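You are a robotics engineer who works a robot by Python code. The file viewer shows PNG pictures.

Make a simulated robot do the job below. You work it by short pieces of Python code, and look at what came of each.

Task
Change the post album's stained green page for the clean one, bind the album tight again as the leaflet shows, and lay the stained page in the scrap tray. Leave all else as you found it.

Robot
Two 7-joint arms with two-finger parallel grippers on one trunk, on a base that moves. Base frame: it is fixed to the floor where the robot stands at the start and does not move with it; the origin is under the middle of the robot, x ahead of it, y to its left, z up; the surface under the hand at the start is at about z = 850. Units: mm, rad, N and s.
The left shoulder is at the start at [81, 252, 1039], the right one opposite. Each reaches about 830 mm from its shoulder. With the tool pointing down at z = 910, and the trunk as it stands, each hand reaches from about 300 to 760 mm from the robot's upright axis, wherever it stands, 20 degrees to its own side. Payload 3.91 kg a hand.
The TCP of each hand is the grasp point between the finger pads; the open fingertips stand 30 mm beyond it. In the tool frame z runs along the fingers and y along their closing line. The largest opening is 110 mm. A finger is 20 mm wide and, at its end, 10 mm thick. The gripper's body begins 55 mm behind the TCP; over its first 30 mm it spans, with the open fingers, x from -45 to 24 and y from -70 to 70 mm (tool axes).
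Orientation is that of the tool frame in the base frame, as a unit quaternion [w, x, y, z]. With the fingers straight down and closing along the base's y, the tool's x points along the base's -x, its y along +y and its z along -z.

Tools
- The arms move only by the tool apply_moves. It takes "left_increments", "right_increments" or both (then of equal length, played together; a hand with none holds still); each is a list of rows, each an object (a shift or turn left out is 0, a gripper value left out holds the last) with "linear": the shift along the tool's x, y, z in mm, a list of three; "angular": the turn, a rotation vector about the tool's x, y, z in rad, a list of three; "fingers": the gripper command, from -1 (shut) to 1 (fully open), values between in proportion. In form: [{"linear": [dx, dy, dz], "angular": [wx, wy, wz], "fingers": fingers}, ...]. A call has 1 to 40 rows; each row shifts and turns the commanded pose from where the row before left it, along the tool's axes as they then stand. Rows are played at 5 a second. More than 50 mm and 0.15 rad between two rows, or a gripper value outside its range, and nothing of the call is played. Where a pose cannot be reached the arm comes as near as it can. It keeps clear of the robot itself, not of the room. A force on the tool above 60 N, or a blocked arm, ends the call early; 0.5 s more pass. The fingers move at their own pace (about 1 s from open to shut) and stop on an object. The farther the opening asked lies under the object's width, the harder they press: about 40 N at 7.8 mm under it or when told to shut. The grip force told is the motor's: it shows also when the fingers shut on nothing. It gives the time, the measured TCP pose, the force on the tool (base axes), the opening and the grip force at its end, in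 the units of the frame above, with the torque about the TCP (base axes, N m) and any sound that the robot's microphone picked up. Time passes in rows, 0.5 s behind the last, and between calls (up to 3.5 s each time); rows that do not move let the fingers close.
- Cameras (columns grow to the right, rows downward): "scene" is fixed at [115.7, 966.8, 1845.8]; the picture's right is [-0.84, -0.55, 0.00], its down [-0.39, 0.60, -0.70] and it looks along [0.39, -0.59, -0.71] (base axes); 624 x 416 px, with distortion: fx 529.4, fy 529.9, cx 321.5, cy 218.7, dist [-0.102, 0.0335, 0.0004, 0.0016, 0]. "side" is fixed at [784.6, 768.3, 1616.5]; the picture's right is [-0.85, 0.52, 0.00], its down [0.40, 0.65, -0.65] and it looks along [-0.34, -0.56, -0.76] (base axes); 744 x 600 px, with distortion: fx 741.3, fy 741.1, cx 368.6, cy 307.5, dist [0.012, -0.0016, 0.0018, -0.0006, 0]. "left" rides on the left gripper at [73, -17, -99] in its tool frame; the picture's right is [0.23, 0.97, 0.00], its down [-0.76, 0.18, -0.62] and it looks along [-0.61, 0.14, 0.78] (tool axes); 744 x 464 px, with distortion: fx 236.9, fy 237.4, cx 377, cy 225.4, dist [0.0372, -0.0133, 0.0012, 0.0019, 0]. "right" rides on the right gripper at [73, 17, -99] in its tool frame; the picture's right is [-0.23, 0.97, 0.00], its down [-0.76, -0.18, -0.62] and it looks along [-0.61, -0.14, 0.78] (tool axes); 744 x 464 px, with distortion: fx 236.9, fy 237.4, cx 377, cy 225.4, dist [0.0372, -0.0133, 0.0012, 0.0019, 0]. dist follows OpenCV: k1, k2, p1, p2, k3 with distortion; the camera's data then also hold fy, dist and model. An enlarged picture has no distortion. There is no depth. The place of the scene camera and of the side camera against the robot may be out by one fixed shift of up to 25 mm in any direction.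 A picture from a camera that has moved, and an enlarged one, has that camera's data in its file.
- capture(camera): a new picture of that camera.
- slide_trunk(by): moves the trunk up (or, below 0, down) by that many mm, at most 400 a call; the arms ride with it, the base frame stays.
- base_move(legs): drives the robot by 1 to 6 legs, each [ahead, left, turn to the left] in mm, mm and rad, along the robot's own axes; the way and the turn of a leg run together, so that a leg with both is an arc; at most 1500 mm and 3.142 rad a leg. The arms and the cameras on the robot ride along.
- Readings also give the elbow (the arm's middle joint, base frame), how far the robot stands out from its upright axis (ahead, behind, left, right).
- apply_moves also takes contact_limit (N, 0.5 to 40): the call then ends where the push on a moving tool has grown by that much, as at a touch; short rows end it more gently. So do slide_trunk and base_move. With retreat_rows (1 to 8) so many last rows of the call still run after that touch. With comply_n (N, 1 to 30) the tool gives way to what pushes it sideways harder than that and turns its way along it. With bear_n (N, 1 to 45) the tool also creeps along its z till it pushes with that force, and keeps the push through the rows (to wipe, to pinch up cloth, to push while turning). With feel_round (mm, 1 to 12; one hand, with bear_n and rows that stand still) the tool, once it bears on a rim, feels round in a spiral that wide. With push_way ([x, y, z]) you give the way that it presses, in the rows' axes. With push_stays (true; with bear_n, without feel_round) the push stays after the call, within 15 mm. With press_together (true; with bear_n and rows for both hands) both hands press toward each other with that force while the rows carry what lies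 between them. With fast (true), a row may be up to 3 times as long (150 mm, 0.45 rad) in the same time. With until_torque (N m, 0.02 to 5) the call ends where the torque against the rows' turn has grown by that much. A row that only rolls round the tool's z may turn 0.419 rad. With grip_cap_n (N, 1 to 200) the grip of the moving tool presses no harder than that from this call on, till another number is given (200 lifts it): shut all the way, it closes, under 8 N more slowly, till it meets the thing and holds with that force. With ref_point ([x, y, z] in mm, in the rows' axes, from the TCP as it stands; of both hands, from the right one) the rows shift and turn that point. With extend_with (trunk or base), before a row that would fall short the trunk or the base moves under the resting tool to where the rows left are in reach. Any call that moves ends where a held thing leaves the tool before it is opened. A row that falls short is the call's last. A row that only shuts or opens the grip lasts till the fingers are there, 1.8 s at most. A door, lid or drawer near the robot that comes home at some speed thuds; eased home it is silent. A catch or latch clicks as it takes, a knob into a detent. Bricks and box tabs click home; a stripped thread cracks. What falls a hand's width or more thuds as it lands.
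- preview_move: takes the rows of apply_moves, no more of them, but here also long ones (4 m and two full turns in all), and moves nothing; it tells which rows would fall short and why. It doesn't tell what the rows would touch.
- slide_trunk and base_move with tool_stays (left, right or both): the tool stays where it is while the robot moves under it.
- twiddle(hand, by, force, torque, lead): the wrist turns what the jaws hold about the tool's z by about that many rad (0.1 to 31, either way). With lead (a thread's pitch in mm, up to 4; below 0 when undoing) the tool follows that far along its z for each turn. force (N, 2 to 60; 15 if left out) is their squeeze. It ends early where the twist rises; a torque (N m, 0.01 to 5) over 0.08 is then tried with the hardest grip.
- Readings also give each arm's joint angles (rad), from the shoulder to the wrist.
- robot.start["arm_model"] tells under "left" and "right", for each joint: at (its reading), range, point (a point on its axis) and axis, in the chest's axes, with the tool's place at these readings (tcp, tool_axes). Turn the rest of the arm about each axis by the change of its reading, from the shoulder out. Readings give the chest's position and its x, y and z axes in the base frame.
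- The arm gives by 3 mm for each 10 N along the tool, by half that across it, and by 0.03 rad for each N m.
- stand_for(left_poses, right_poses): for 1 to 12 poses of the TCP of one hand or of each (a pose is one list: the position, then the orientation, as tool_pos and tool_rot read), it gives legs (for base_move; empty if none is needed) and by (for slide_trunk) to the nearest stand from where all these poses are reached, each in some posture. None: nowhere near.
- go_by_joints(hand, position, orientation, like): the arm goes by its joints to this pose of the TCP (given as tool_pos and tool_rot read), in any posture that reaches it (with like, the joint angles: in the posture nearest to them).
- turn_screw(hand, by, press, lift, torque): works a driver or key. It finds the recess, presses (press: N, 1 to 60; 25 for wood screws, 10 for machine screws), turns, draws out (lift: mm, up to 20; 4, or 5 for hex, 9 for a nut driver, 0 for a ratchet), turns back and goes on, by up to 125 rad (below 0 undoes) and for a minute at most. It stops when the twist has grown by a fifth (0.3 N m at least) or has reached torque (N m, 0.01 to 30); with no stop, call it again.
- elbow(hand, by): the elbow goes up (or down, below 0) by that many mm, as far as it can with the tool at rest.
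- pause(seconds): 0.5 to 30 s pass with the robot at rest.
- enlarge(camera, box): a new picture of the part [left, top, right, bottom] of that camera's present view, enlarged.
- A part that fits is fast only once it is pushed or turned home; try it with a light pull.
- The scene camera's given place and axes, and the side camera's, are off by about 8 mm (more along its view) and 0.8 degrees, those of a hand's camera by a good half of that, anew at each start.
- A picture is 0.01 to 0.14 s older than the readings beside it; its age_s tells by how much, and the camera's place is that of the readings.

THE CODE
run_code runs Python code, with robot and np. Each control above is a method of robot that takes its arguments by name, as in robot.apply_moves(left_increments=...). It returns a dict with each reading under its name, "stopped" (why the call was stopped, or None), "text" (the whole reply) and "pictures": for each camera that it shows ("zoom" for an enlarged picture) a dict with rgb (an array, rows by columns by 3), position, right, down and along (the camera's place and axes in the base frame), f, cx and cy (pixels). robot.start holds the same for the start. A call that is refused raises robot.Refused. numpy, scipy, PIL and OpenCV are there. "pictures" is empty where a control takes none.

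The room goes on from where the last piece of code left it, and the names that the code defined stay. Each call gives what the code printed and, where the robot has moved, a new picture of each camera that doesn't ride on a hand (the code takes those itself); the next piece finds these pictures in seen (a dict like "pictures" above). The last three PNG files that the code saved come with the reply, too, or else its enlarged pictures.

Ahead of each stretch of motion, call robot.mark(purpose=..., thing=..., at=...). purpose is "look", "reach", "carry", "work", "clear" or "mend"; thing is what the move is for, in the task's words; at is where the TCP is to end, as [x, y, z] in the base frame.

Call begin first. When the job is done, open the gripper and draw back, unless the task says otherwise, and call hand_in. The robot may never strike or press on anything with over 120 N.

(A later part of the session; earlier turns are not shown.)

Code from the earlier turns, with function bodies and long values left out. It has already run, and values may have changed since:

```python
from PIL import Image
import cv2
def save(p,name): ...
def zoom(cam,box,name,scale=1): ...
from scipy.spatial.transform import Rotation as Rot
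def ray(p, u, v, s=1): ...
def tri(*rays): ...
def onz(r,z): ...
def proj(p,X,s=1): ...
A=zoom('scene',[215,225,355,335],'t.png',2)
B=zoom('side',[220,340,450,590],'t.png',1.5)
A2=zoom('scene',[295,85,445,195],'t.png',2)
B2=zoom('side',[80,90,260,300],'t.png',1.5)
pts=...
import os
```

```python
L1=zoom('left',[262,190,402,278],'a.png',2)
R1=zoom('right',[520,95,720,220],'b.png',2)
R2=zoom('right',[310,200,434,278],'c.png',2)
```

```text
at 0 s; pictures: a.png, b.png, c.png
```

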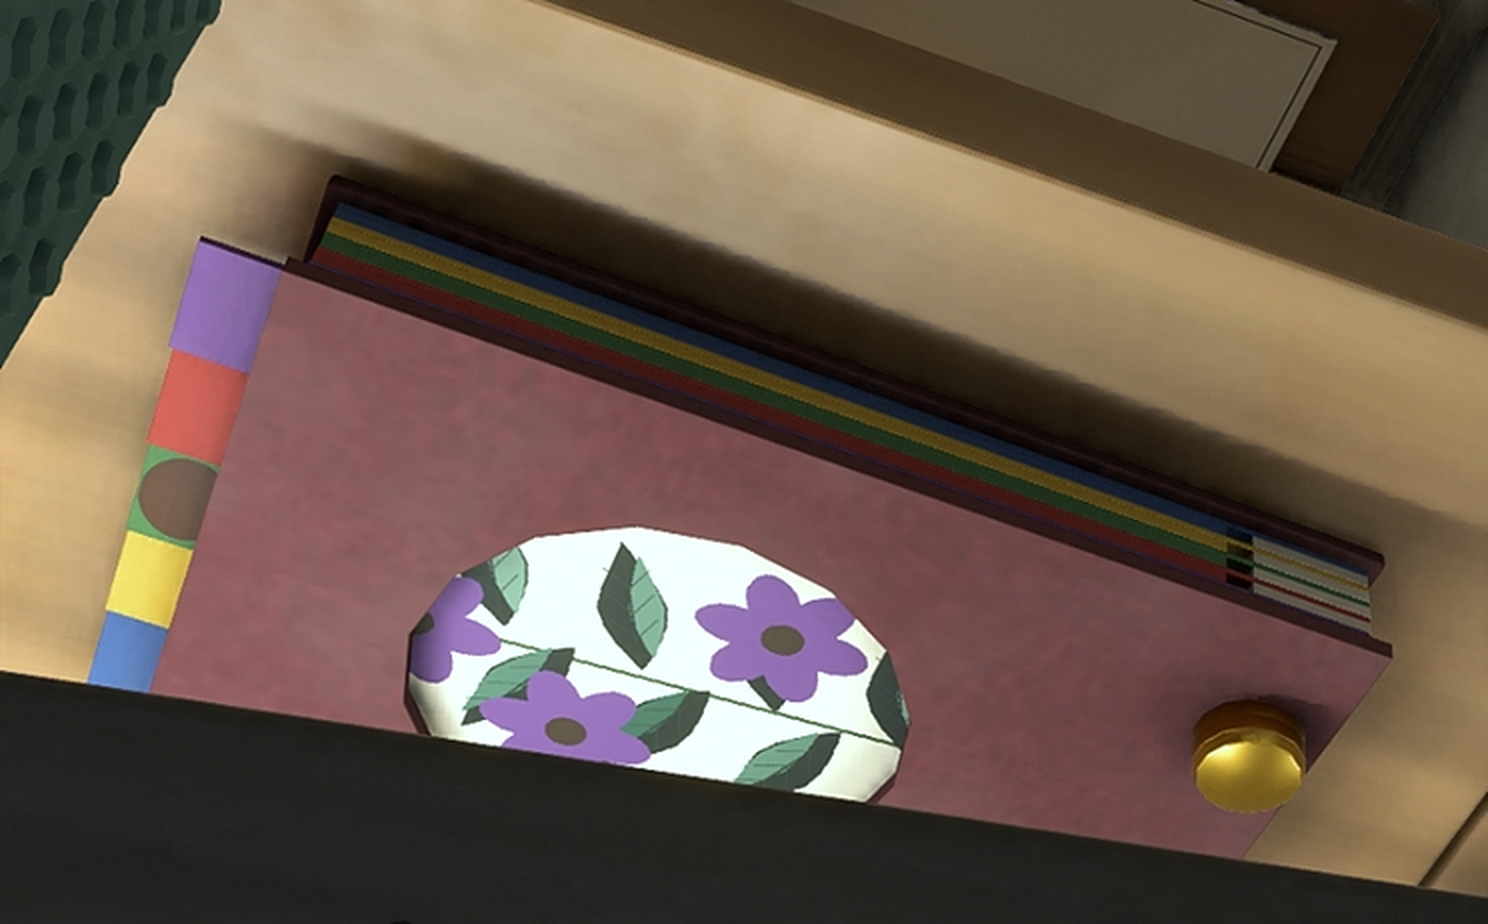

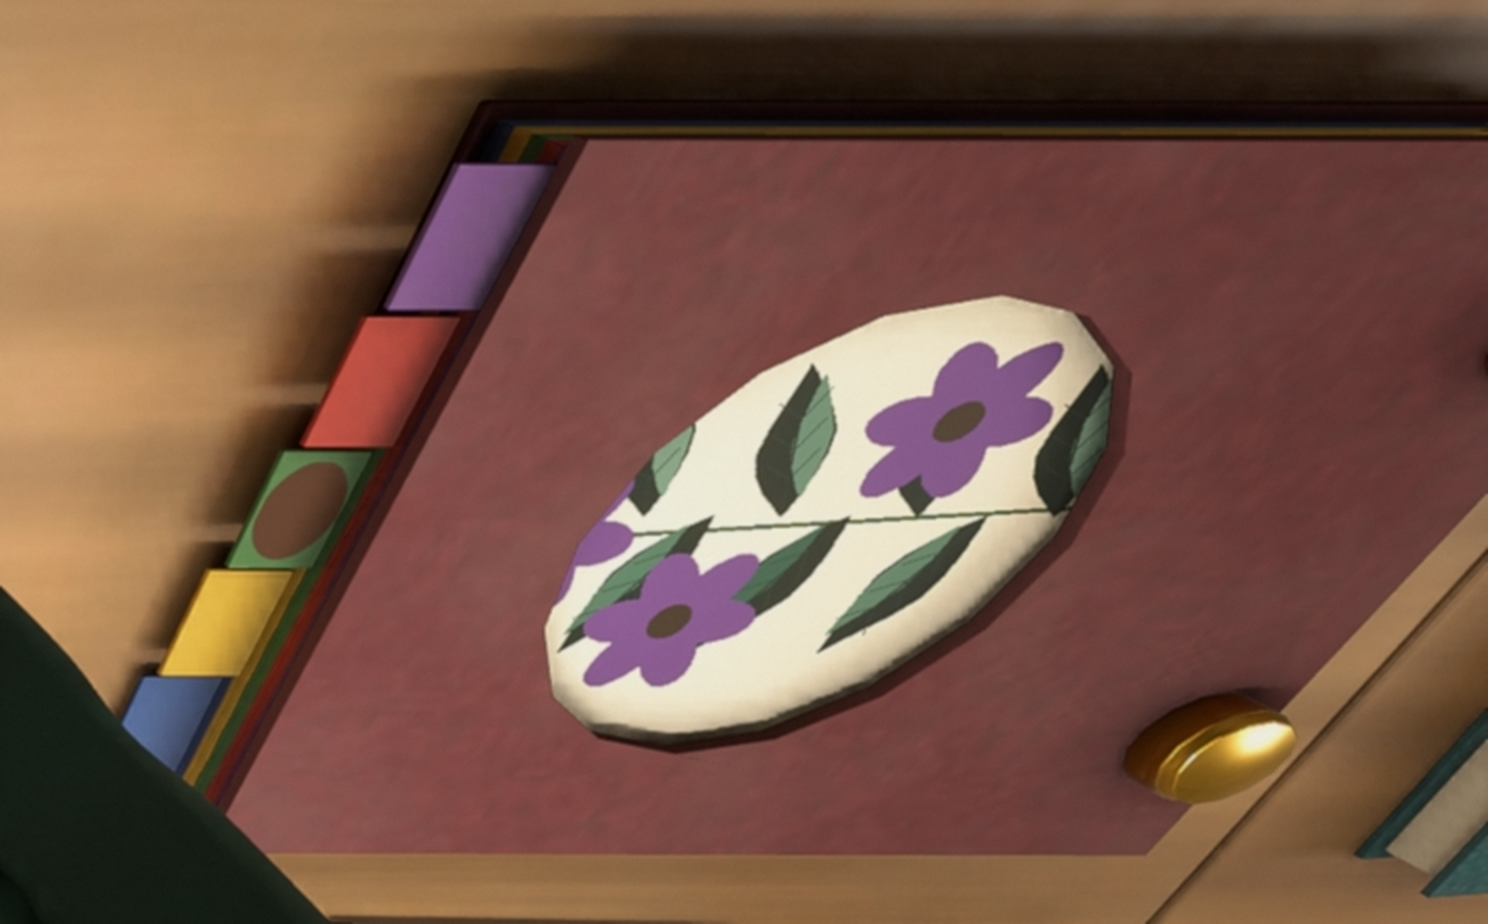

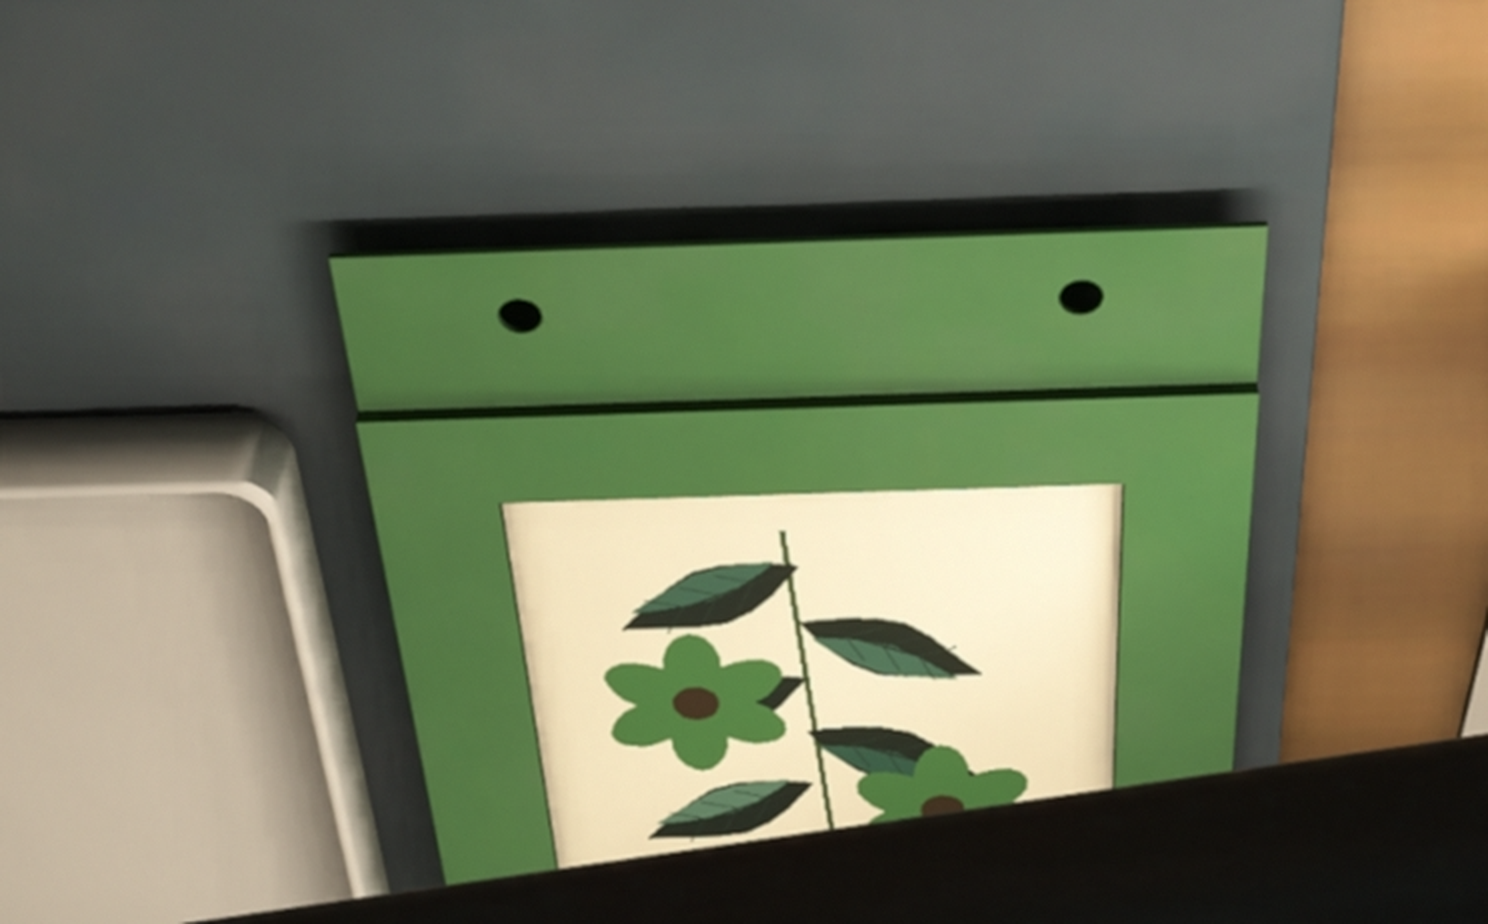

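```python
Z1=zoom('scene',[250,300,302,335],'a.png',2)
Z2=zoom('scene',[318,160,370,195],'b.png',2)
Z3=zoom('side',[130,245,192,295],'c.png',1.5)
```

```text
at 0 s; pictures: a.png, b.png, c.png
```

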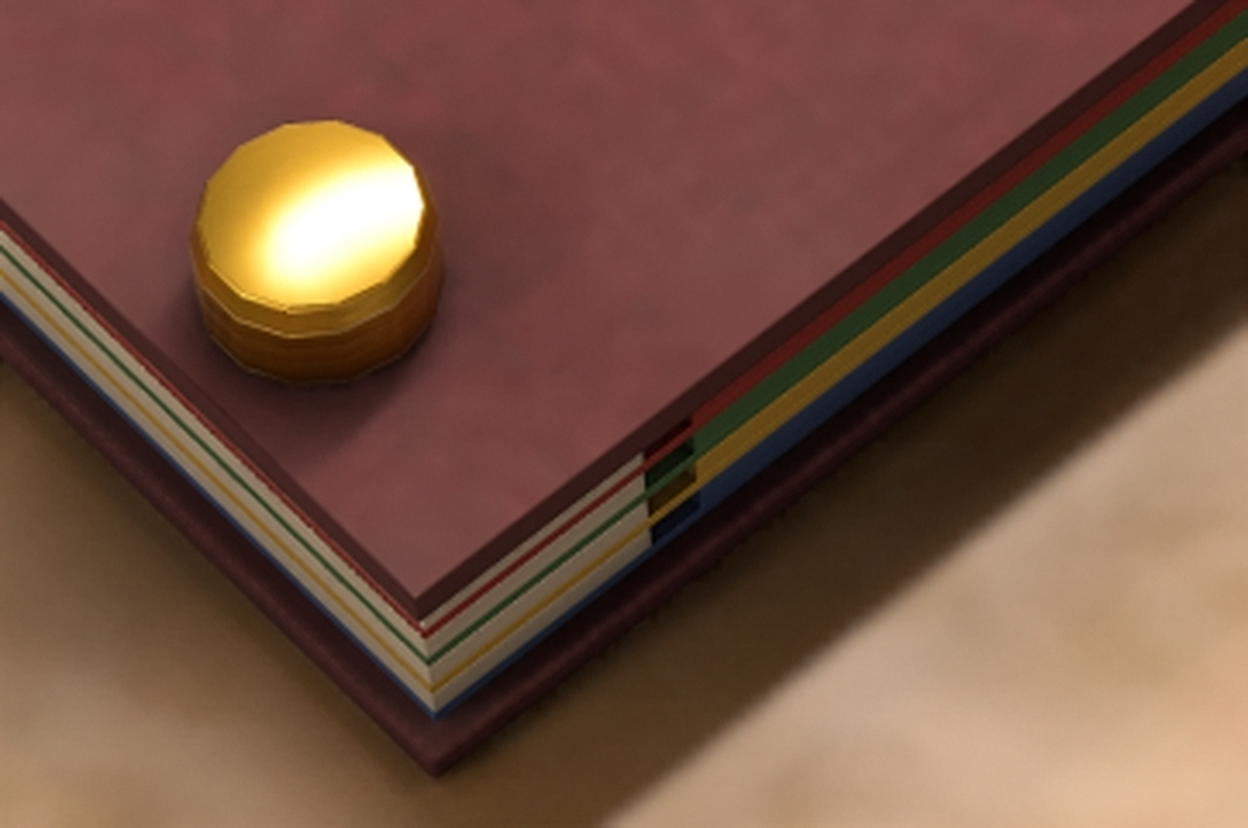

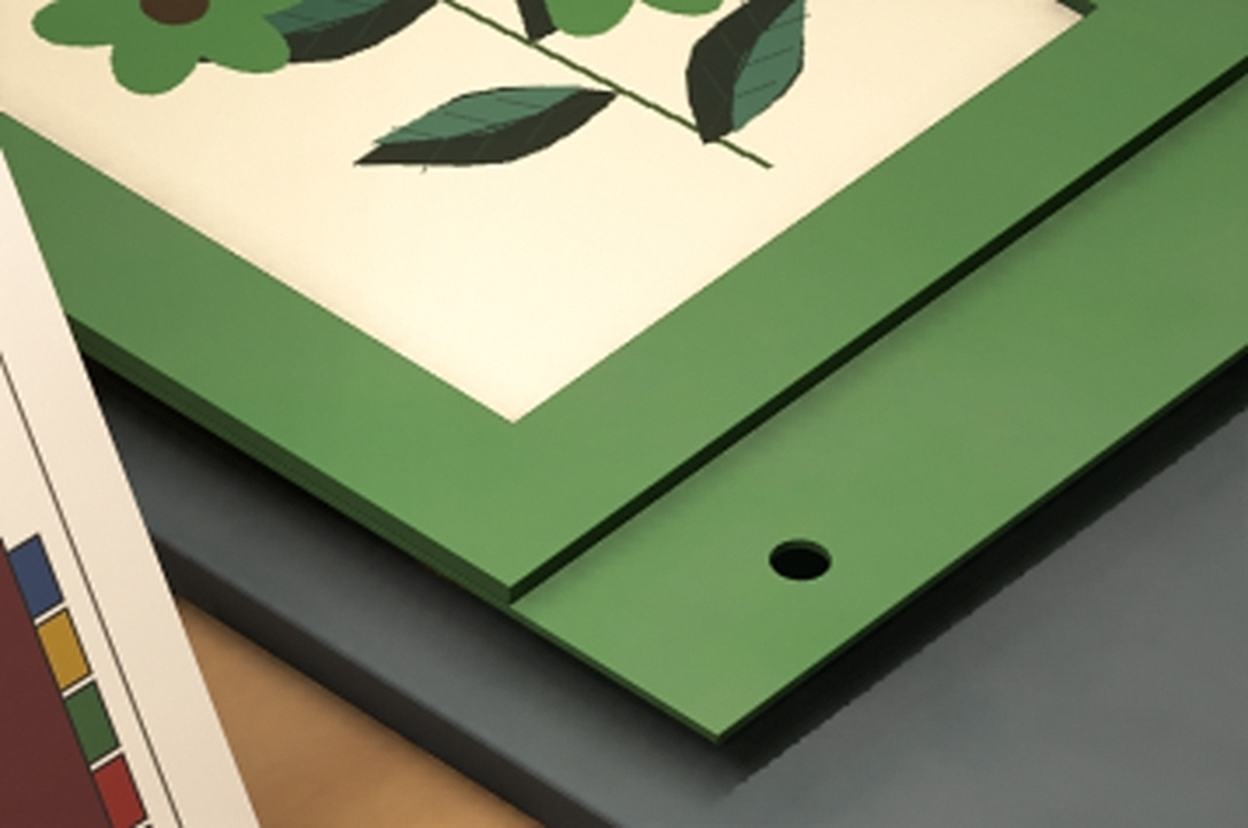

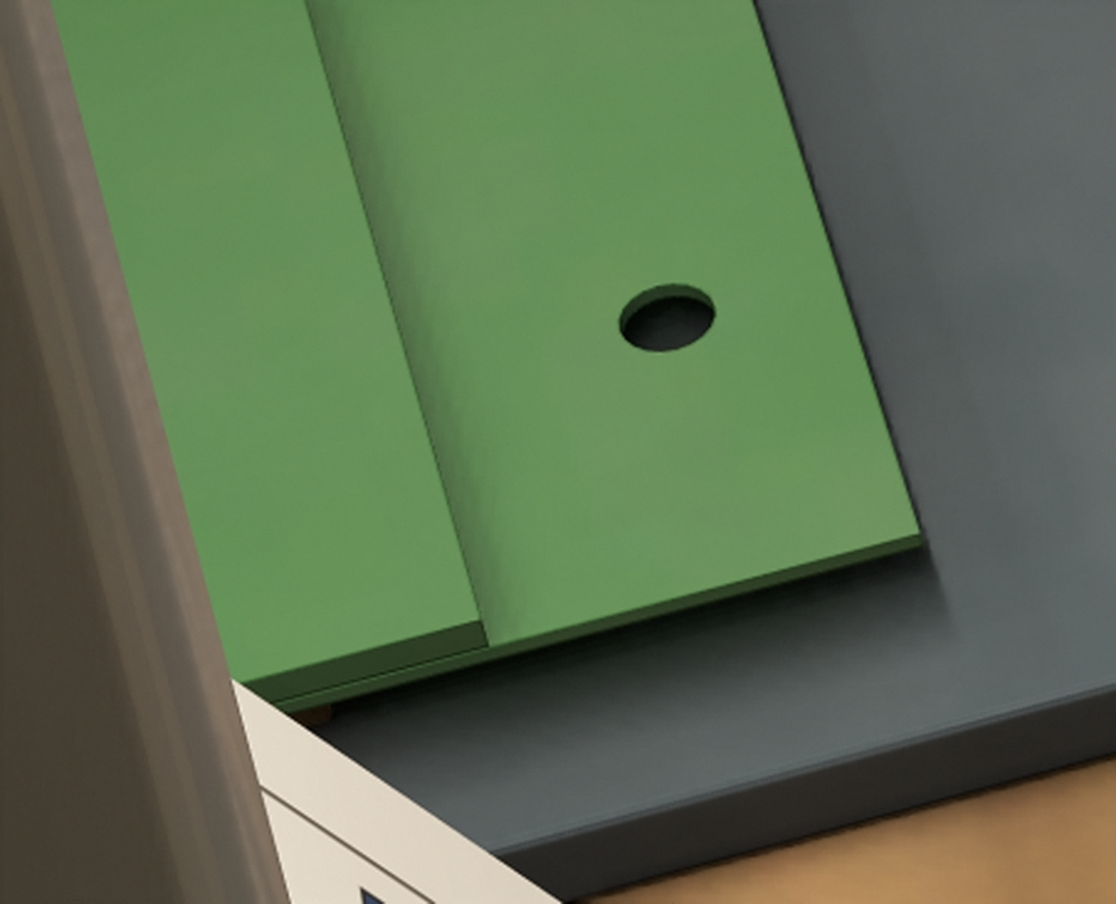

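```python
S=robot.start['pictures']['scene']; D=robot.start['pictures']['side']
PL=robot.capture(camera='left')['pictures']['left']; PR=robot.capture(camera='right')['pictures']['right']
# hand cams vs fixed cams
print('cover near tab',tri(ray(L1,286,268,2),ray(R1,585,140,2)))
print('fl1',tri(ray(L1,565,731,2),ray(R1,669,622,2)))
print('fl2',tri(ray(L1,782,640,2),ray(R1,958,422,2)))
print('tabp',tri(ray(L1,200,241,2),ray(R1,462,165,2)))
for nm,uv in dict(slab_nl=(337,245),slab_nr=(254,82),tab_nl=(499,556),tab_n=(340,251)).items(): print(nm,onz(ray(D,*uv),868 if 'slab' in nm else 858))
for nm,uv in dict(slab_nr=(499,157),leaf_bl=(198,288),leaf_br=(330,204),tealA=(146,336),tealB=(185,306),tealC=(229,345),tealD=(190,378)).items(): print(nm,onz(ray(S,*uv),868 if 'slab' in nm or 'teal' in nm else 858))
for nm,uv in dict(t1=(322,328),t2=(722,80),t3=(662,522),t4=(1010,283)).items(): print(nm,onz(ray(A2,*uv,2),888))
for nm,uv in dict(pfar=(312,374),w1=(309,417),w2=(578,571),w3=(393,699),f1=(391,752),f2=(650,566)).items(): print(nm,onz(ray(A2,*uv,2),877))
print('tray corner',tri(ray(A2,662,522,2),ray(B2,378,478,1.5)))
print('leaf top right',tri(ray(S,287,97),ray(D,130,200)))
Image.fromarray(S['rgb']).resize((1560,1040),Image.LANCZOS).save('a.png')
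Image.fromarray(PR['rgb']).resize((1488,928),Image.LANCZOS).save('b.png')
```

```text
cover near tab (array([506.  , 299.66, 876.3 ]), [1.6, 1.6])
fl1 (array([619.78, 353.3 , 870.  ]), [2.8, 2.8])
fl2 (array([582.93, 393.3 , 870.86]), [2.8, 2.8])
tabp (array([508.15, 283.55, 870.44]), [1.6, 1.6])
slab_nl [424.51  92.46 868.  ]
slab_nr [ 343.22 -350.16  868.  ]
tab_nl [505.83 574.11 858.  ]
tab_n [422.16  96.43 858.  ]
slab_nr [ 345.22 -341.3   868.  ]
leaf_bl [766.22 502.07 858.  ]
leaf_br [660.85  95.   858.  ]
tealA [766.16 666.78 868.  ]
tealB [749.83 560.98 868.  ]
tealC [602.22 582.64 868.  ]
tealD [618.71 686.35 868.  ]
t1 [ 826.21 -161.32  888.  ]
t2 [ 778.08 -415.71  888.  ]
t3 [ 647.03 -126.66  888.  ]
t4 [ 603.52 -345.51  888.  ]
pfar [ 820.59 -145.18  877.  ]
w1 [ 805.89 -120.1   877.  ]
w2 [665.53 -94.81 877.  ]
w3 [685.59   8.56 877.  ]
f1 [670.48  34.18 877.  ]
f2 [ 643.7 -112.8  877. ]
tray corner (array([ 650.54, -134.64,  883.2 ]), [1.7, 1.7])
leaf top right (array([ 704.43,  221.9 , 1212.16]), [29.4, 29.4])
at 0 s; pictures: a.png, b.png
```

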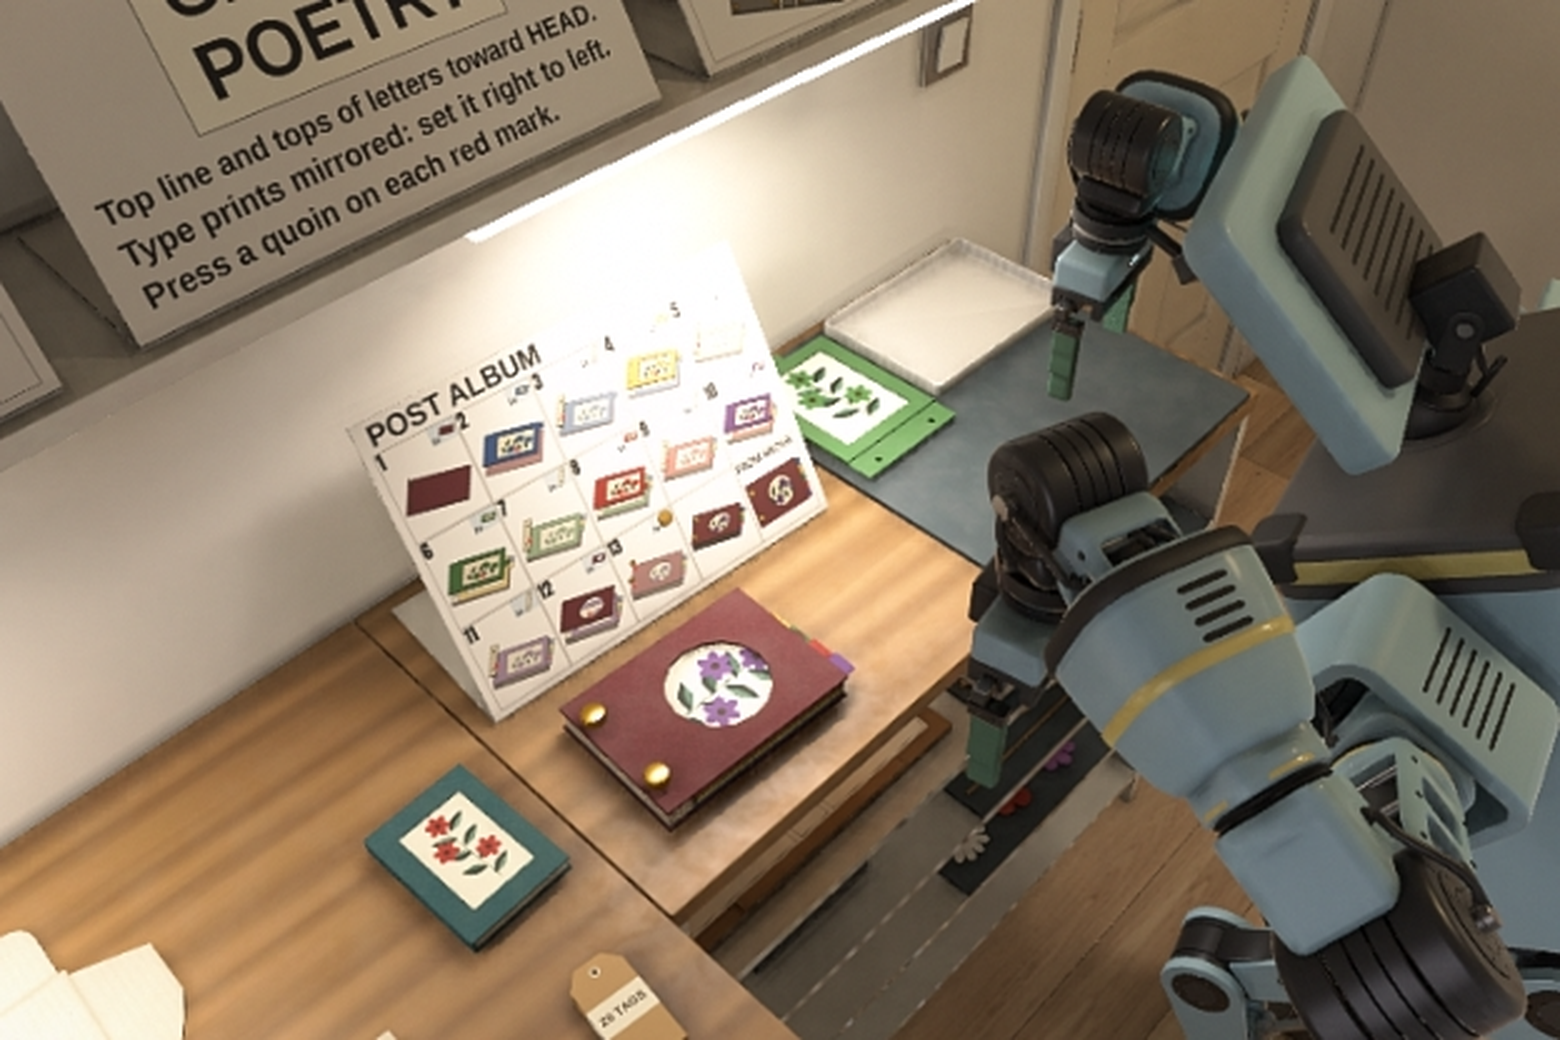

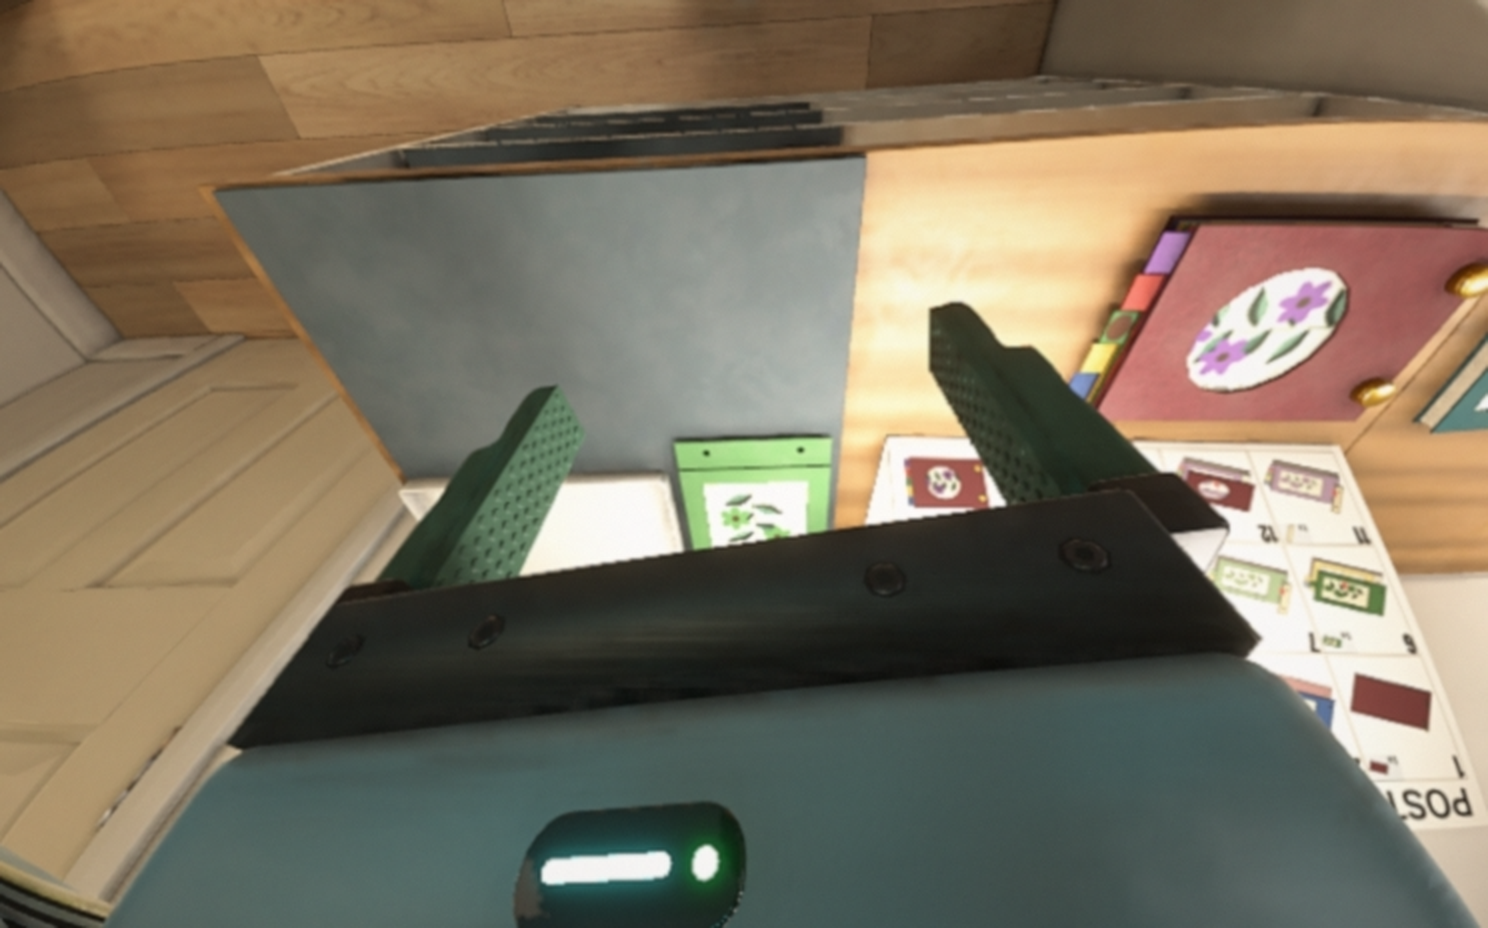

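```python
th=np.radians(-9.9); TX=np.array([np.cos(th),np.sin(th),0]); TY=np.array([-np.sin(th),np.cos(th),0]); UZ=np.array([0,0,1.])
def T2B(x,y,z): return x*TX+y*TY+z*UZ
def B2T(X): return np.array([X@TX,X@TY,X[2]])
def ony(r,y):
    o,d=r; return o+d*(y-o[1])/d[1]
print('shelf',[B2T(x) if i==0 else x for i,x in enumerate(tri(ray(S,56,138.5),ray(D,174,592)))])
for y in (80,110,140): print('knee L',ony(ray(D,452,335),y),'R',ony(ray(D,389,268),-y),'toe',onz(ray(D,457,437),20),onz(ray(D,407,370),20))
print('2nd table corner',B2T(onz(ray(D,637,505),860)))
# leaflet plane: top corners from scene + right cam
print('leaf top left',B2T(tri(ray(S,138.4,171),ray(PR,1475,826,2))[0]),tri(ray(S,138.4,171),ray(PR,1475,826,2))[1])
print('leaf bl',B2T(tri(ray(S,198,288),ray(PR,1338,446,2))[0]),'br',B2T(tri(ray(S,330,204),ray(PR,887,436,2))[0]))
def Rdown(yaw):  # tool x heading (angle in base xy), z down
    x=np.array([np.cos(yaw),np.sin(yaw),0]); z=-UZ; return np.column_stack([x,np.cross(z,x),z])
def quat(R): q=Rot.from_matrix(R).as_quat(); return [q[3],q[0],q[1],q[2]]
def q2R(q): return Rot.from_quat([q[1],q[2],q[3],q[0]]).as_matrix()
AM=robot.start['arm_model']
def fk(h,q):
    m=AM[h]; R=np.eye(3); t=np.zeros(3); pts=[]
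    for i in range(7):
        p=np.array(m['point'][i]); a=np.array(m['axis'][i]); pts.append(R@p+t)
        Ri=Rot.from_rotvec(a/np.linalg.norm(a)*(q[i]-m['at'][i])).as_matrix()
        t=t+R@(p-Ri@p); R=R@Ri
    return R@np.array(m['tcp'])+t, R@np.array(m['tool_axes']).T, pts
st=robot.start
C=np.array(st['chest axes']).T; cp=np.array(st['chest position'])
for h in('left','right'):
    p,R,pts=fk(h,st[h+'_joint angles']); print(h,C@p+cp,(C@R).round(2),[ (C@x+cp).round() for x in pts])
yA=np.pi/2+th; y0=np.pi+th
Rp=[list(T2B(465,505,905))+quat(Rdown(yA)),list(T2B(535,578,900))+quat(Rdown(y0)),list(T2B(710,8,895))+quat(Rdown(y0)),list(T2B(685,-110,890))+quat(Rdown(yA)),list(T2B(430,-150,890))+quat(Rdown(yA)),list(T2B(430,70,890))+quat(Rdown(yA))]
Lp=[list(T2B(581,575,910))+quat(Rdown(yA)),list(T2B(489,581,910))+quat(Rdown(yA))]
print(robot.stand_for(left_poses=Lp,right_poses=Rp))
```

```text
shelf [array([ 666.48,  789.13, 1380.78]), [0.8, 0.8]]
knee L [172.34  80.   483.11] R [218.34 -80.   554.98] toe [100.1   67.68  20.  ] [  93.37 -166.75   20.  ]
knee L [199.03 110.   532.51] R [ 198.31 -110.    517.44] toe [100.1   67.68  20.  ] [  93.37 -166.75   20.  ]
knee L [225.72 140.   581.91] R [ 178.29 -140.    479.9 ] toe [100.1   67.68  20.  ] [  93.37 -166.75   20.  ]
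2nd table corner [232.7  657.69 860.  ]
leaf top left [ 825.87  613.94 1115.29] [0.8, 0.8]
leaf bl [664.18 627.42 858.77] br [632.21 206.62 854.59]
left [ 296.54  413.75 1122.85] [[-1. -0.  0.]
 [-0.  1.  0.]
 [-0.  0. -1.]] [array([  80.,  183., 1039.]), array([  80.,  253., 1039.]), array([  59.,  339., 1085.]), array([  34.,  538., 1208.]), array([ 122.,  513., 1255.]), array([ 296.,  414., 1313.]), array([ 296.,  414., 1258.])]
right [ 431.41   18.36 1120.58] [[-1. -0. -0.]
 [-0.  1. -0.]
 [ 0. -0. -1.]] [array([  80., -181., 1039.]), array([  80., -251., 1039.]), array([ 173., -260., 1075.]), array([ 387., -253., 1171.]), array([ 420., -170., 1222.]), array([ 431.,   19., 1311.]), array([ 431.,   19., 1256.])]
{'stopped': None, 'text': 'legs: [[150.0, 375.0, 0.0]]\nby: 100.0', 'legs': [[150.0, 375.0, 0.0]], 'by': 100.0, 'pictures': {}}
at 0 s; pictures: scene, side
```

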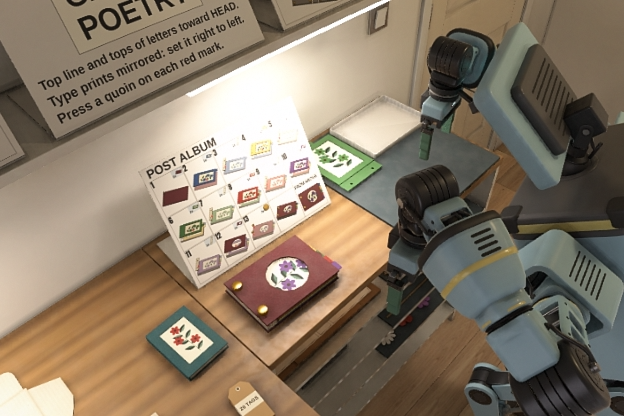

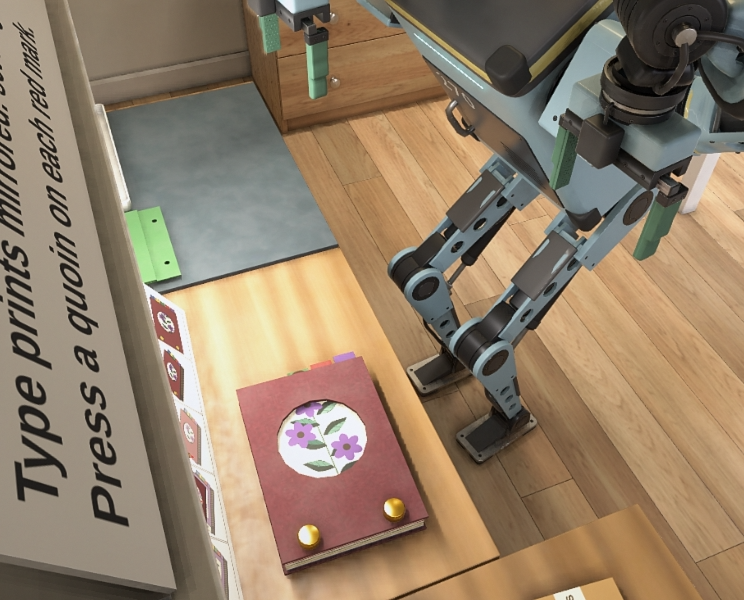

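```python
from scipy.optimize import least_squares
def ik(h,pos,R,cp,C,q0,w=0.02):
    m=AM[h]; lo,hi=np.array(m['range']).T
    def f(q):
        p,Rr,_=fk(h,q)
        return np.r_[(C@p+cp-pos)/100,Rot.from_matrix((C@Rr)@R.T).as_rotvec(),w*0.02*(q-(lo+hi)/2)/(hi-lo)*2]
    s=least_squares(f,np.clip(q0,lo+1e-3,hi-1e-3),bounds=(lo,hi))
    return s.x,np.linalg.norm(s.fun[:3])*100,C@fk(h,s.x)[2][3]+cp
def chest_for(xy,hd):
    Rz=Rot.from_euler('z',hd).as_matrix(); return Rz@np.array([63.2,3,1050.1])+np.array([xy[0],xy[1],0]),Rz@C
for sx,sy in ((90,350),(90,385)):
    b=T2B(sx,sy,0); cpp,CC=chest_for(b,th); print(sx,sy,b)
    for h,Ps in(('right',Rp),('left',Lp)):
        q=np.array(st[h+'_joint angles'])
        for P in Ps:
            q1,e,el=ik(h,np.array(P[:3]),q2R(P[3:]),cpp,CC,q)
            print(h,B2T(np.array(P[:3])).round(),q1,round(e,1),B2T(el).round())
```

```text
90 350 [148.84 329.31   0.  ]
right [465. 505. 905.] [ 2.89 -0.33 -2.05  1.53  2.43 -1.03  3.  ] 0.0 [ 407.  235. 1233.]
right [535. 578. 900.] [ 2.3  -0.4  -1.57  1.04  1.7  -1.51  1.44] 4.2 [ 462.  259. 1080.]
right [710.   8. 895.] [ 1.82  0.65 -0.79  1.28  1.11 -2.01  0.42] 0.0 [440. -83. 967.]
right [ 685. -110.  890.] [ 1.74  0.82 -0.65  1.23  1.06 -2.01  1.73] 0.0 [ 400. -129.  964.]
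right [ 430. -150.  890.] [ 1.03  2.01 -0.6   2.13  1.85 -1.27  1.86] 0.0 [ 138. -208. 1163.]
right [430.  70. 890.] [ 1.57  1.14 -0.74  2.48  1.65 -1.93  2.83] 0.0 [ 312. -193.  971.]
left [581. 575. 910.] [-0.26  2.48  0.81  1.92  2.04 -1.17 -0.63] 0.0 [ 390.  793. 1207.]
left [489. 581. 910.] [-0.08  2.37  0.72  2.27  1.99 -1.12 -0.45] 0.0 [ 343.  823. 1224.]
90 385 [154.85 363.79   0.  ]
right [465. 505. 905.] [ 2.92 -0.25 -2.08  1.66  2.42 -0.98  3.  ] 0.0 [ 408.  243. 1248.]
right [535. 578. 900.] [ 2.   -0.4  -1.19  1.11  1.23 -1.89  1.42] 0.0 [ 464.  291. 1003.]
right [710.   8. 895.] [ 1.81  0.68 -0.75  1.23  1.08 -2.01  0.33] 0.0 [432. -58. 968.]
right [ 685. -110.  890.] [ 1.74  0.82 -0.59  1.13  0.98 -2.01  1.61] 0.0 [399. -96. 965.]
right [ 430. -150.  890.] [ 1.05  2.02 -0.66  2.03  1.87 -1.27  1.74] 0.0 [ 134. -172. 1164.]
right [430.  70. 890.] [ 1.42  1.26 -0.59  2.46  1.65 -1.9   2.68] 0.0 [ 274. -176.  978.]
left [581. 575. 910.] [-0.29  2.56  0.85  1.9   2.06 -1.16 -0.56] 0.0 [ 405.  804. 1210.]
left [489. 581. 910.] [-0.13  2.47  0.8   2.25  2.02 -1.09 -0.36] 0.0 [ 365.  831. 1231.]
at 0 s; pictures: none, as the robot has not moved
```

```python
def margin(h,pos,R,cp,C,q0):
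    m=AM[h]; lo,hi=np.array(m['range']).T
    def f(q):
        p,Rr,_=fk(h,q); u=(q-(lo+hi)/2); d=np.minimum(q-lo,hi-q)
        return np.r_[(C@p+cp-pos)/10,10*Rot.from_matrix((C@Rr)@R.T).as_rotvec(),0.05*np.maximum(0,0.6-d)**2]
    s=least_squares(f,np.clip(q0,lo+1e-3,hi-1e-3),bounds=(lo,hi),max_nfev=60)
    d=np.minimum(s.x-lo,hi-s.x)
    return round(d.min(),2),int(d.argmin())+1,round(np.linalg.norm(s.fun[:3])*10,1),s.x
RP={'page':(585,505,900,yA),'cover':(590,470,905,yA),'spacer':(535,578,900,y0),'cleanin':(535,545,900,y0),'clean':(668,72,895,y0+np.pi/2),'tray':(690,-120,895,yA),'sR':(560,-150,900,yA),'sL':(560,70,900,yA),'spR':(500,-75,890,y0)}
LP={'kf':(581,575,910,yA),'kn':(489,581,910,yA)}
for sx,sy,hd in ((90,350,0),(100,390,0),(90,330,12),(100,360,12),(80,310,22)):
    b=T2B(sx,sy,0); cpp,CC=chest_for(b,th+np.radians(hd)); out=[]
    for h,Ps in(('right',RP),('left',LP)):
        for k,P in Ps.items():
            out.append((k,)+margin(h,T2B(*P[:3]),Rdown(P[3]),cpp,CC,np.array(st[h+'_joint angles']))[:3])
    print(sx,sy,hd,[(k,float(a),b,float(c)) for k,a,b,c in out])
```

```text
90 350 0 [('page', 0.11, 7, 0.0), ('cover', 0.11, 7, 0.0), ('spacer', 0.0, 2, 4.2), ('cleanin', 0.05, 2, 0.0), ('clean', 0.26, 6, 0.0), ('tray', 0.28, 6, 0.0), ('sR', 0.36, 6, 0.0), ('sL', 0.32, 6, 0.0), ('spR', 0.35, 6, 0.0), ('kf', 0.09, 2, 0.0), ('kn', 0.19, 2, 0.0)]
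100 390 0 [('page', 0.08, 7, 0.0), ('cover', 0.09, 7, 0.0), ('spacer', 0.08, 2, 0.0), ('cleanin', 0.19, 2, 0.0), ('clean', 0.27, 6, 0.0), ('tray', 0.28, 6, 0.0), ('sR', 0.34, 6, 0.0), ('sL', 0.36, 6, 0.0), ('spR', 0.33, 6, 0.0), ('kf', 0.09, 2, 0.0), ('kn', 0.17, 2, 0.0)]
90 330 12 [('page', 0.0, 6, 0.5), ('cover', 0.13, 7, 0.0), ('spacer', 0.17, 2, 0.0), ('cleanin', 0.29, 2, 0.0), ('clean', 0.32, 6, 0.0), ('tray', 0.39, 6, 0.0), ('sR', 0.28, 6, 0.0), ('sL', 0.32, 4, 0.0), ('spR', 0.28, 4, 0.0), ('kf', 0.0, 2, 1.8), ('kn', 0.09, 2, 0.0)]
100 360 12 [('page', 0.12, 7, 0.0), ('cover', 0.11, 7, 0.0), ('spacer', 0.28, 2, 0.0), ('cleanin', 0.38, 2, 0.0), ('clean', 0.36, 6, 0.0), ('tray', 0.37, 6, 0.0), ('sR', 0.26, 6, 0.0), ('sL', 0.3, 4, 0.0), ('spR', 0.31, 4, 0.0), ('kf', 0.0, 2, 5.4), ('kn', 0.06, 2, 0.0)]
80 310 22 [('page', 0.0, 6, 4.2), ('cover', 0.08, 7, 0.0), ('spacer', 0.37, 2, 0.0), ('cleanin', 0.38, 6, 0.0), ('clean', 0.38, 6, 0.0), ('tray', 0.31, 6, 0.0), ('sR', 0.27, 6, 0.0), ('sL', 0.22, 4, 0.0), ('spR', 0.21, 4, 0.0), ('kf', 0.0, 2, 21.4), ('kn', 0.0, 2, 5.0)]
at 0 s; pictures: none, as the robot has not moved
```

```python
print(onz(ray(D,688,212),0), onz(ray(D,744,300),0), onz(ray(D,744,560),0),onz(ray(S,624,300),0),onz(ray(S,450,416),0))
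zoom('side',[560,60,744,300],'a.png',1)
Image.fromarray(PL['rgb']).resize((1488,928),Image.LANCZOS).save('b.png')
zoom('scene',[380,160,624,416],'c.png',1.5)
print(T2B(110,375,0))
```

```text
[-1038.62  -231.01     0.  ] [-887.51  121.3     0.  ] [-268.37  643.55    0.  ] [-263.73 -861.21    0.  ] [172.95  31.09   0.  ]
[172.84 350.5    0.  ]
at 0 s; pictures: a.png, b.png, c.png
```

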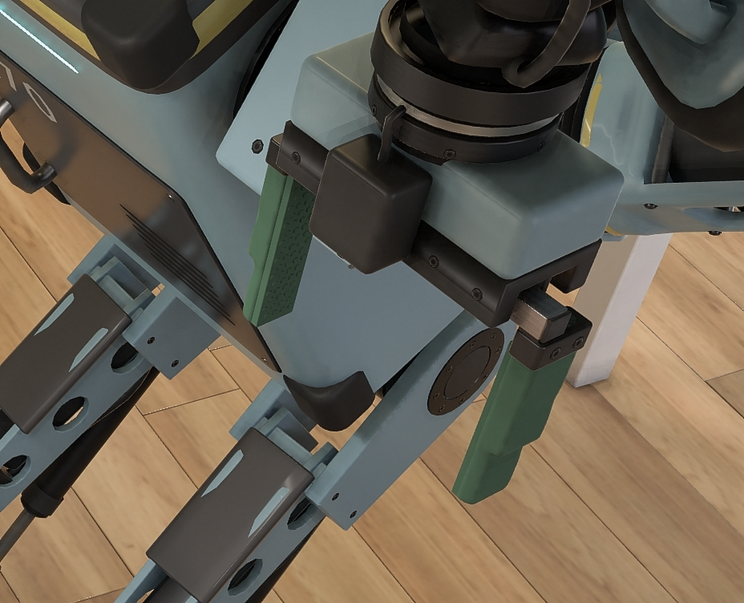

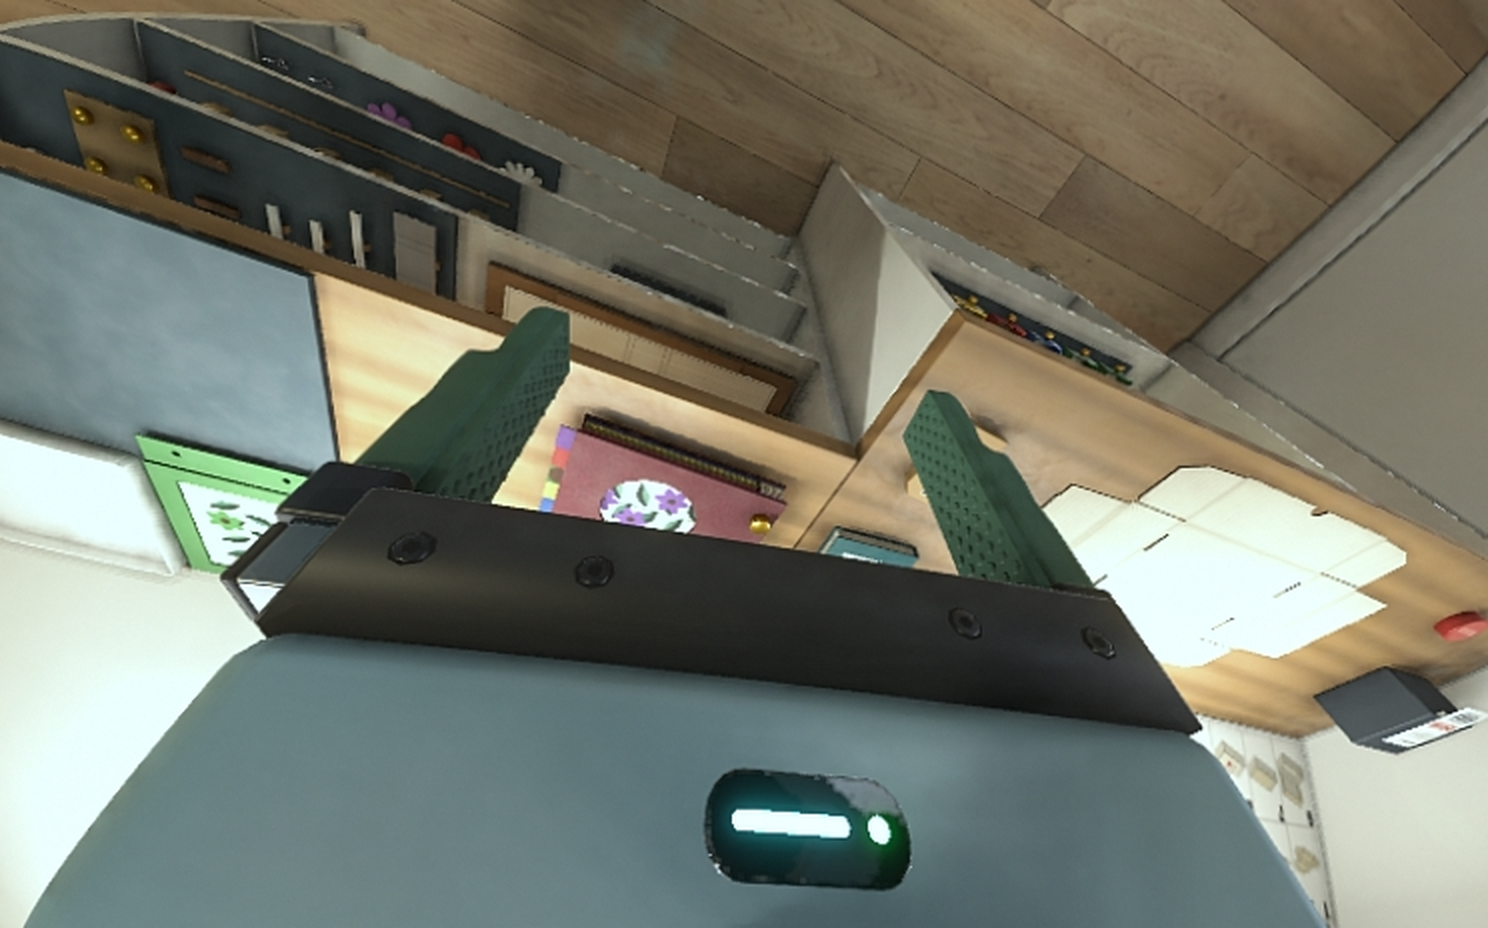

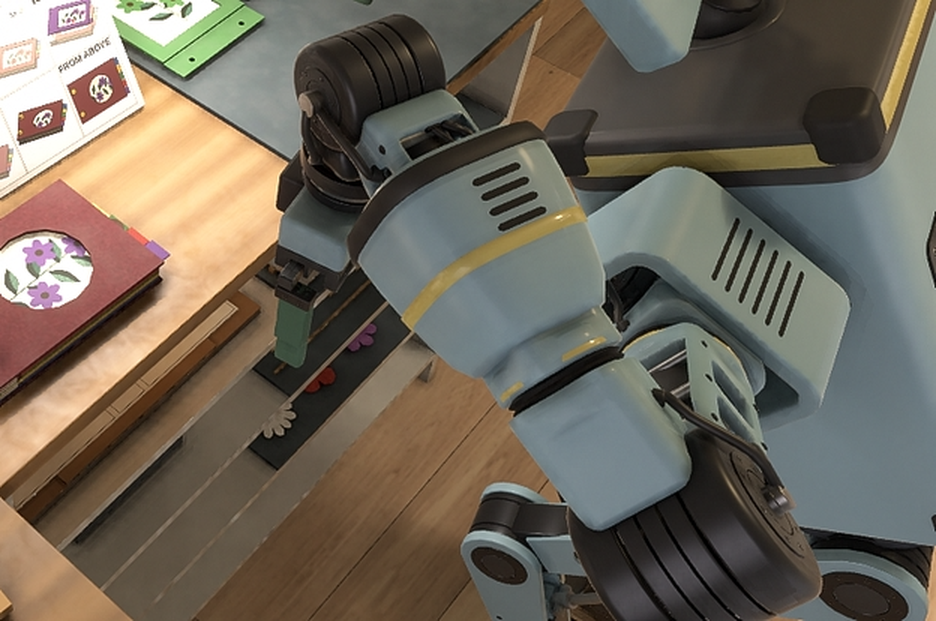

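```python
robot.mark(purpose='reach',thing='post album',at=[600,335,1120])
r=robot.base_move(legs=[[156,361,-0.08]]); print(r['text']); last=r
```

```text
time: 3.9
left_tool_pos: [499.0, 744.7, 1122.3]
left_tool_rot: [0.0, 0.038, 0.999, 0.001]
left_contact_force: [0.7, -0.1, 0.0]
left_ft_torque: [0.01, -0.02, 0.02]
left_finger_gap: 109.9
left_grip_force: 0.1
left_joint angles: [1.025, 2.1, 0.171, 2.051, 2.327, -1.852, 0.517]
left_elbow: [247.7, 889.1, 1207.7]
right_tool_pos: [602.1, 340.3, 1121.9]
right_tool_rot: [0.0, 0.039, 0.999, -0.001]
right_contact_force: [-0.2, -0.4, 0.0]
right_ft_torque: [0.0, 0.03, 0.02]
right_finger_gap: 109.9
right_grip_force: 0.0
right_joint angles: [2.529, 0.089, -1.182, 1.449, 1.923, -2.011, 1.513]
right_elbow: [537.5, 73.5, 1173.9]
trunk travel left (down, up): [-300.0, 214.0]
robot x, y, heading: [170.8, 355.1, -0.076]
stands out: [483.0, 316.0, 616.0, 325.0]
chest position: [234.7, 351.2, 1049.3]
chest axes: [[0.8304, -0.0633, -0.5536], [0.0762, 0.9971, 0.0004], [0.5519, -0.0425, 0.8328]]
at 4 s; pictures: scene, side
```

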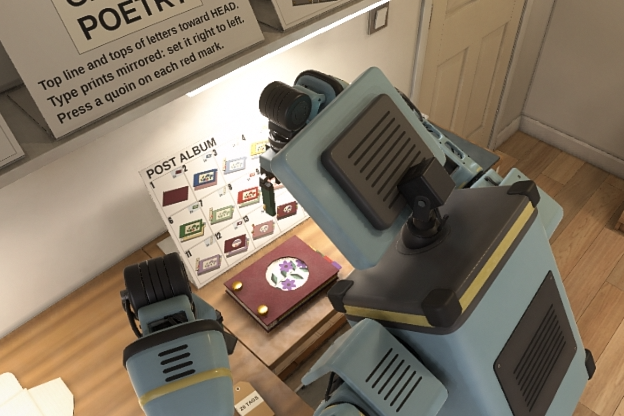

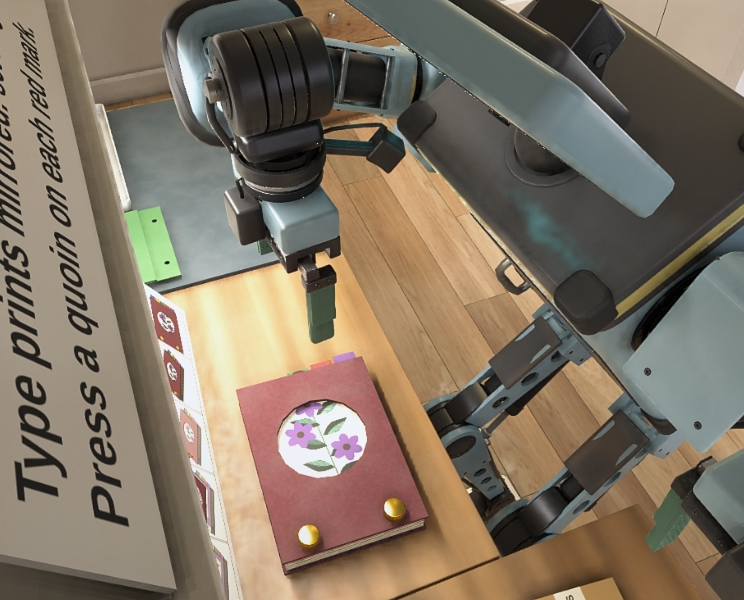

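```python
def pose(h): return np.array(last[h+'_tool_pos'],float), q2R(last[h+'_tool_rot'])
def rows_from(p,R,ps,Rs,fs=None):
    out=[]
    for i,(p1,R1) in enumerate(zip(ps,Rs)):
        row={'linear':[float(x) for x in R.T@(p1-p)],'angular':[float(x) for x in Rot.from_matrix(R.T@R1).as_rotvec()]}
        if fs is not None and fs[i] is not None: row['fingers']=float(fs[i])
        out.append(row); p,R=p1,R1
    return out
def prev(h,targets):
    p,R=pose(h); rows=rows_from(p,R,[t[0] for t in targets],[t[1] for t in targets])
    try: return robot.preview_move(**{h+'_increments':rows})['text']
    except robot.Refused as e: return 'REFUSED '+str(e)
def TP(x,y,z,yaw): return (T2B(x,y,z),Rdown(yaw))
print('page',prev('right',[TP(585,470,960,yA),TP(585,505,900,yA),TP(585,505,950,yA),TP(560,70,950,yA),TP(560,70,890,yA),TP(560,-150,930,yA)]))
print('spacer',prev('right',[TP(535,578,950,y0),TP(535,578,895,y0),TP(535,500,950,y0),TP(500,-75,930,y0),TP(500,-75,885,y0)]))
print('clean',prev('right',[TP(600,200,950,y0+0.7),TP(668,72,930,y0+np.pi/2),TP(668,72,890,y0+np.pi/2)]))
print('tray',prev('right',[TP(560,100,950,yA),TP(690,-120,930,yA),TP(690,-120,885,yA)]))
print('knobs',prev('left',[TP(581,575,960,yA),TP(581,575,910,yA),TP(489,581,910,yA)]))
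print('knobs0',prev('left',[TP(581,575,960,y0),TP(581,575,910,y0),TP(489,581,910,y0)]))
PR1=robot.capture(camera='right')['pictures']['right']; PL1=robot.capture(camera='left')['pictures']['left']
save(PR1,'a.png'); save(PL1,'b.png')
```

```text
page every row is in reach
spacer right hand would fall short: row 1 (row 1: the arm would meet the robot's body; short by 21.0 mm and 0.017 rad; another posture of the arm reaches the last pose; with extend_with the robot looks for a place from which the rows are in reach)
clean every row is in reach
tray every row is in reach
knobs every row is in reach
knobs0 every row is in reach
at 4 s; pictures: scene, side, a.png, b.png
```

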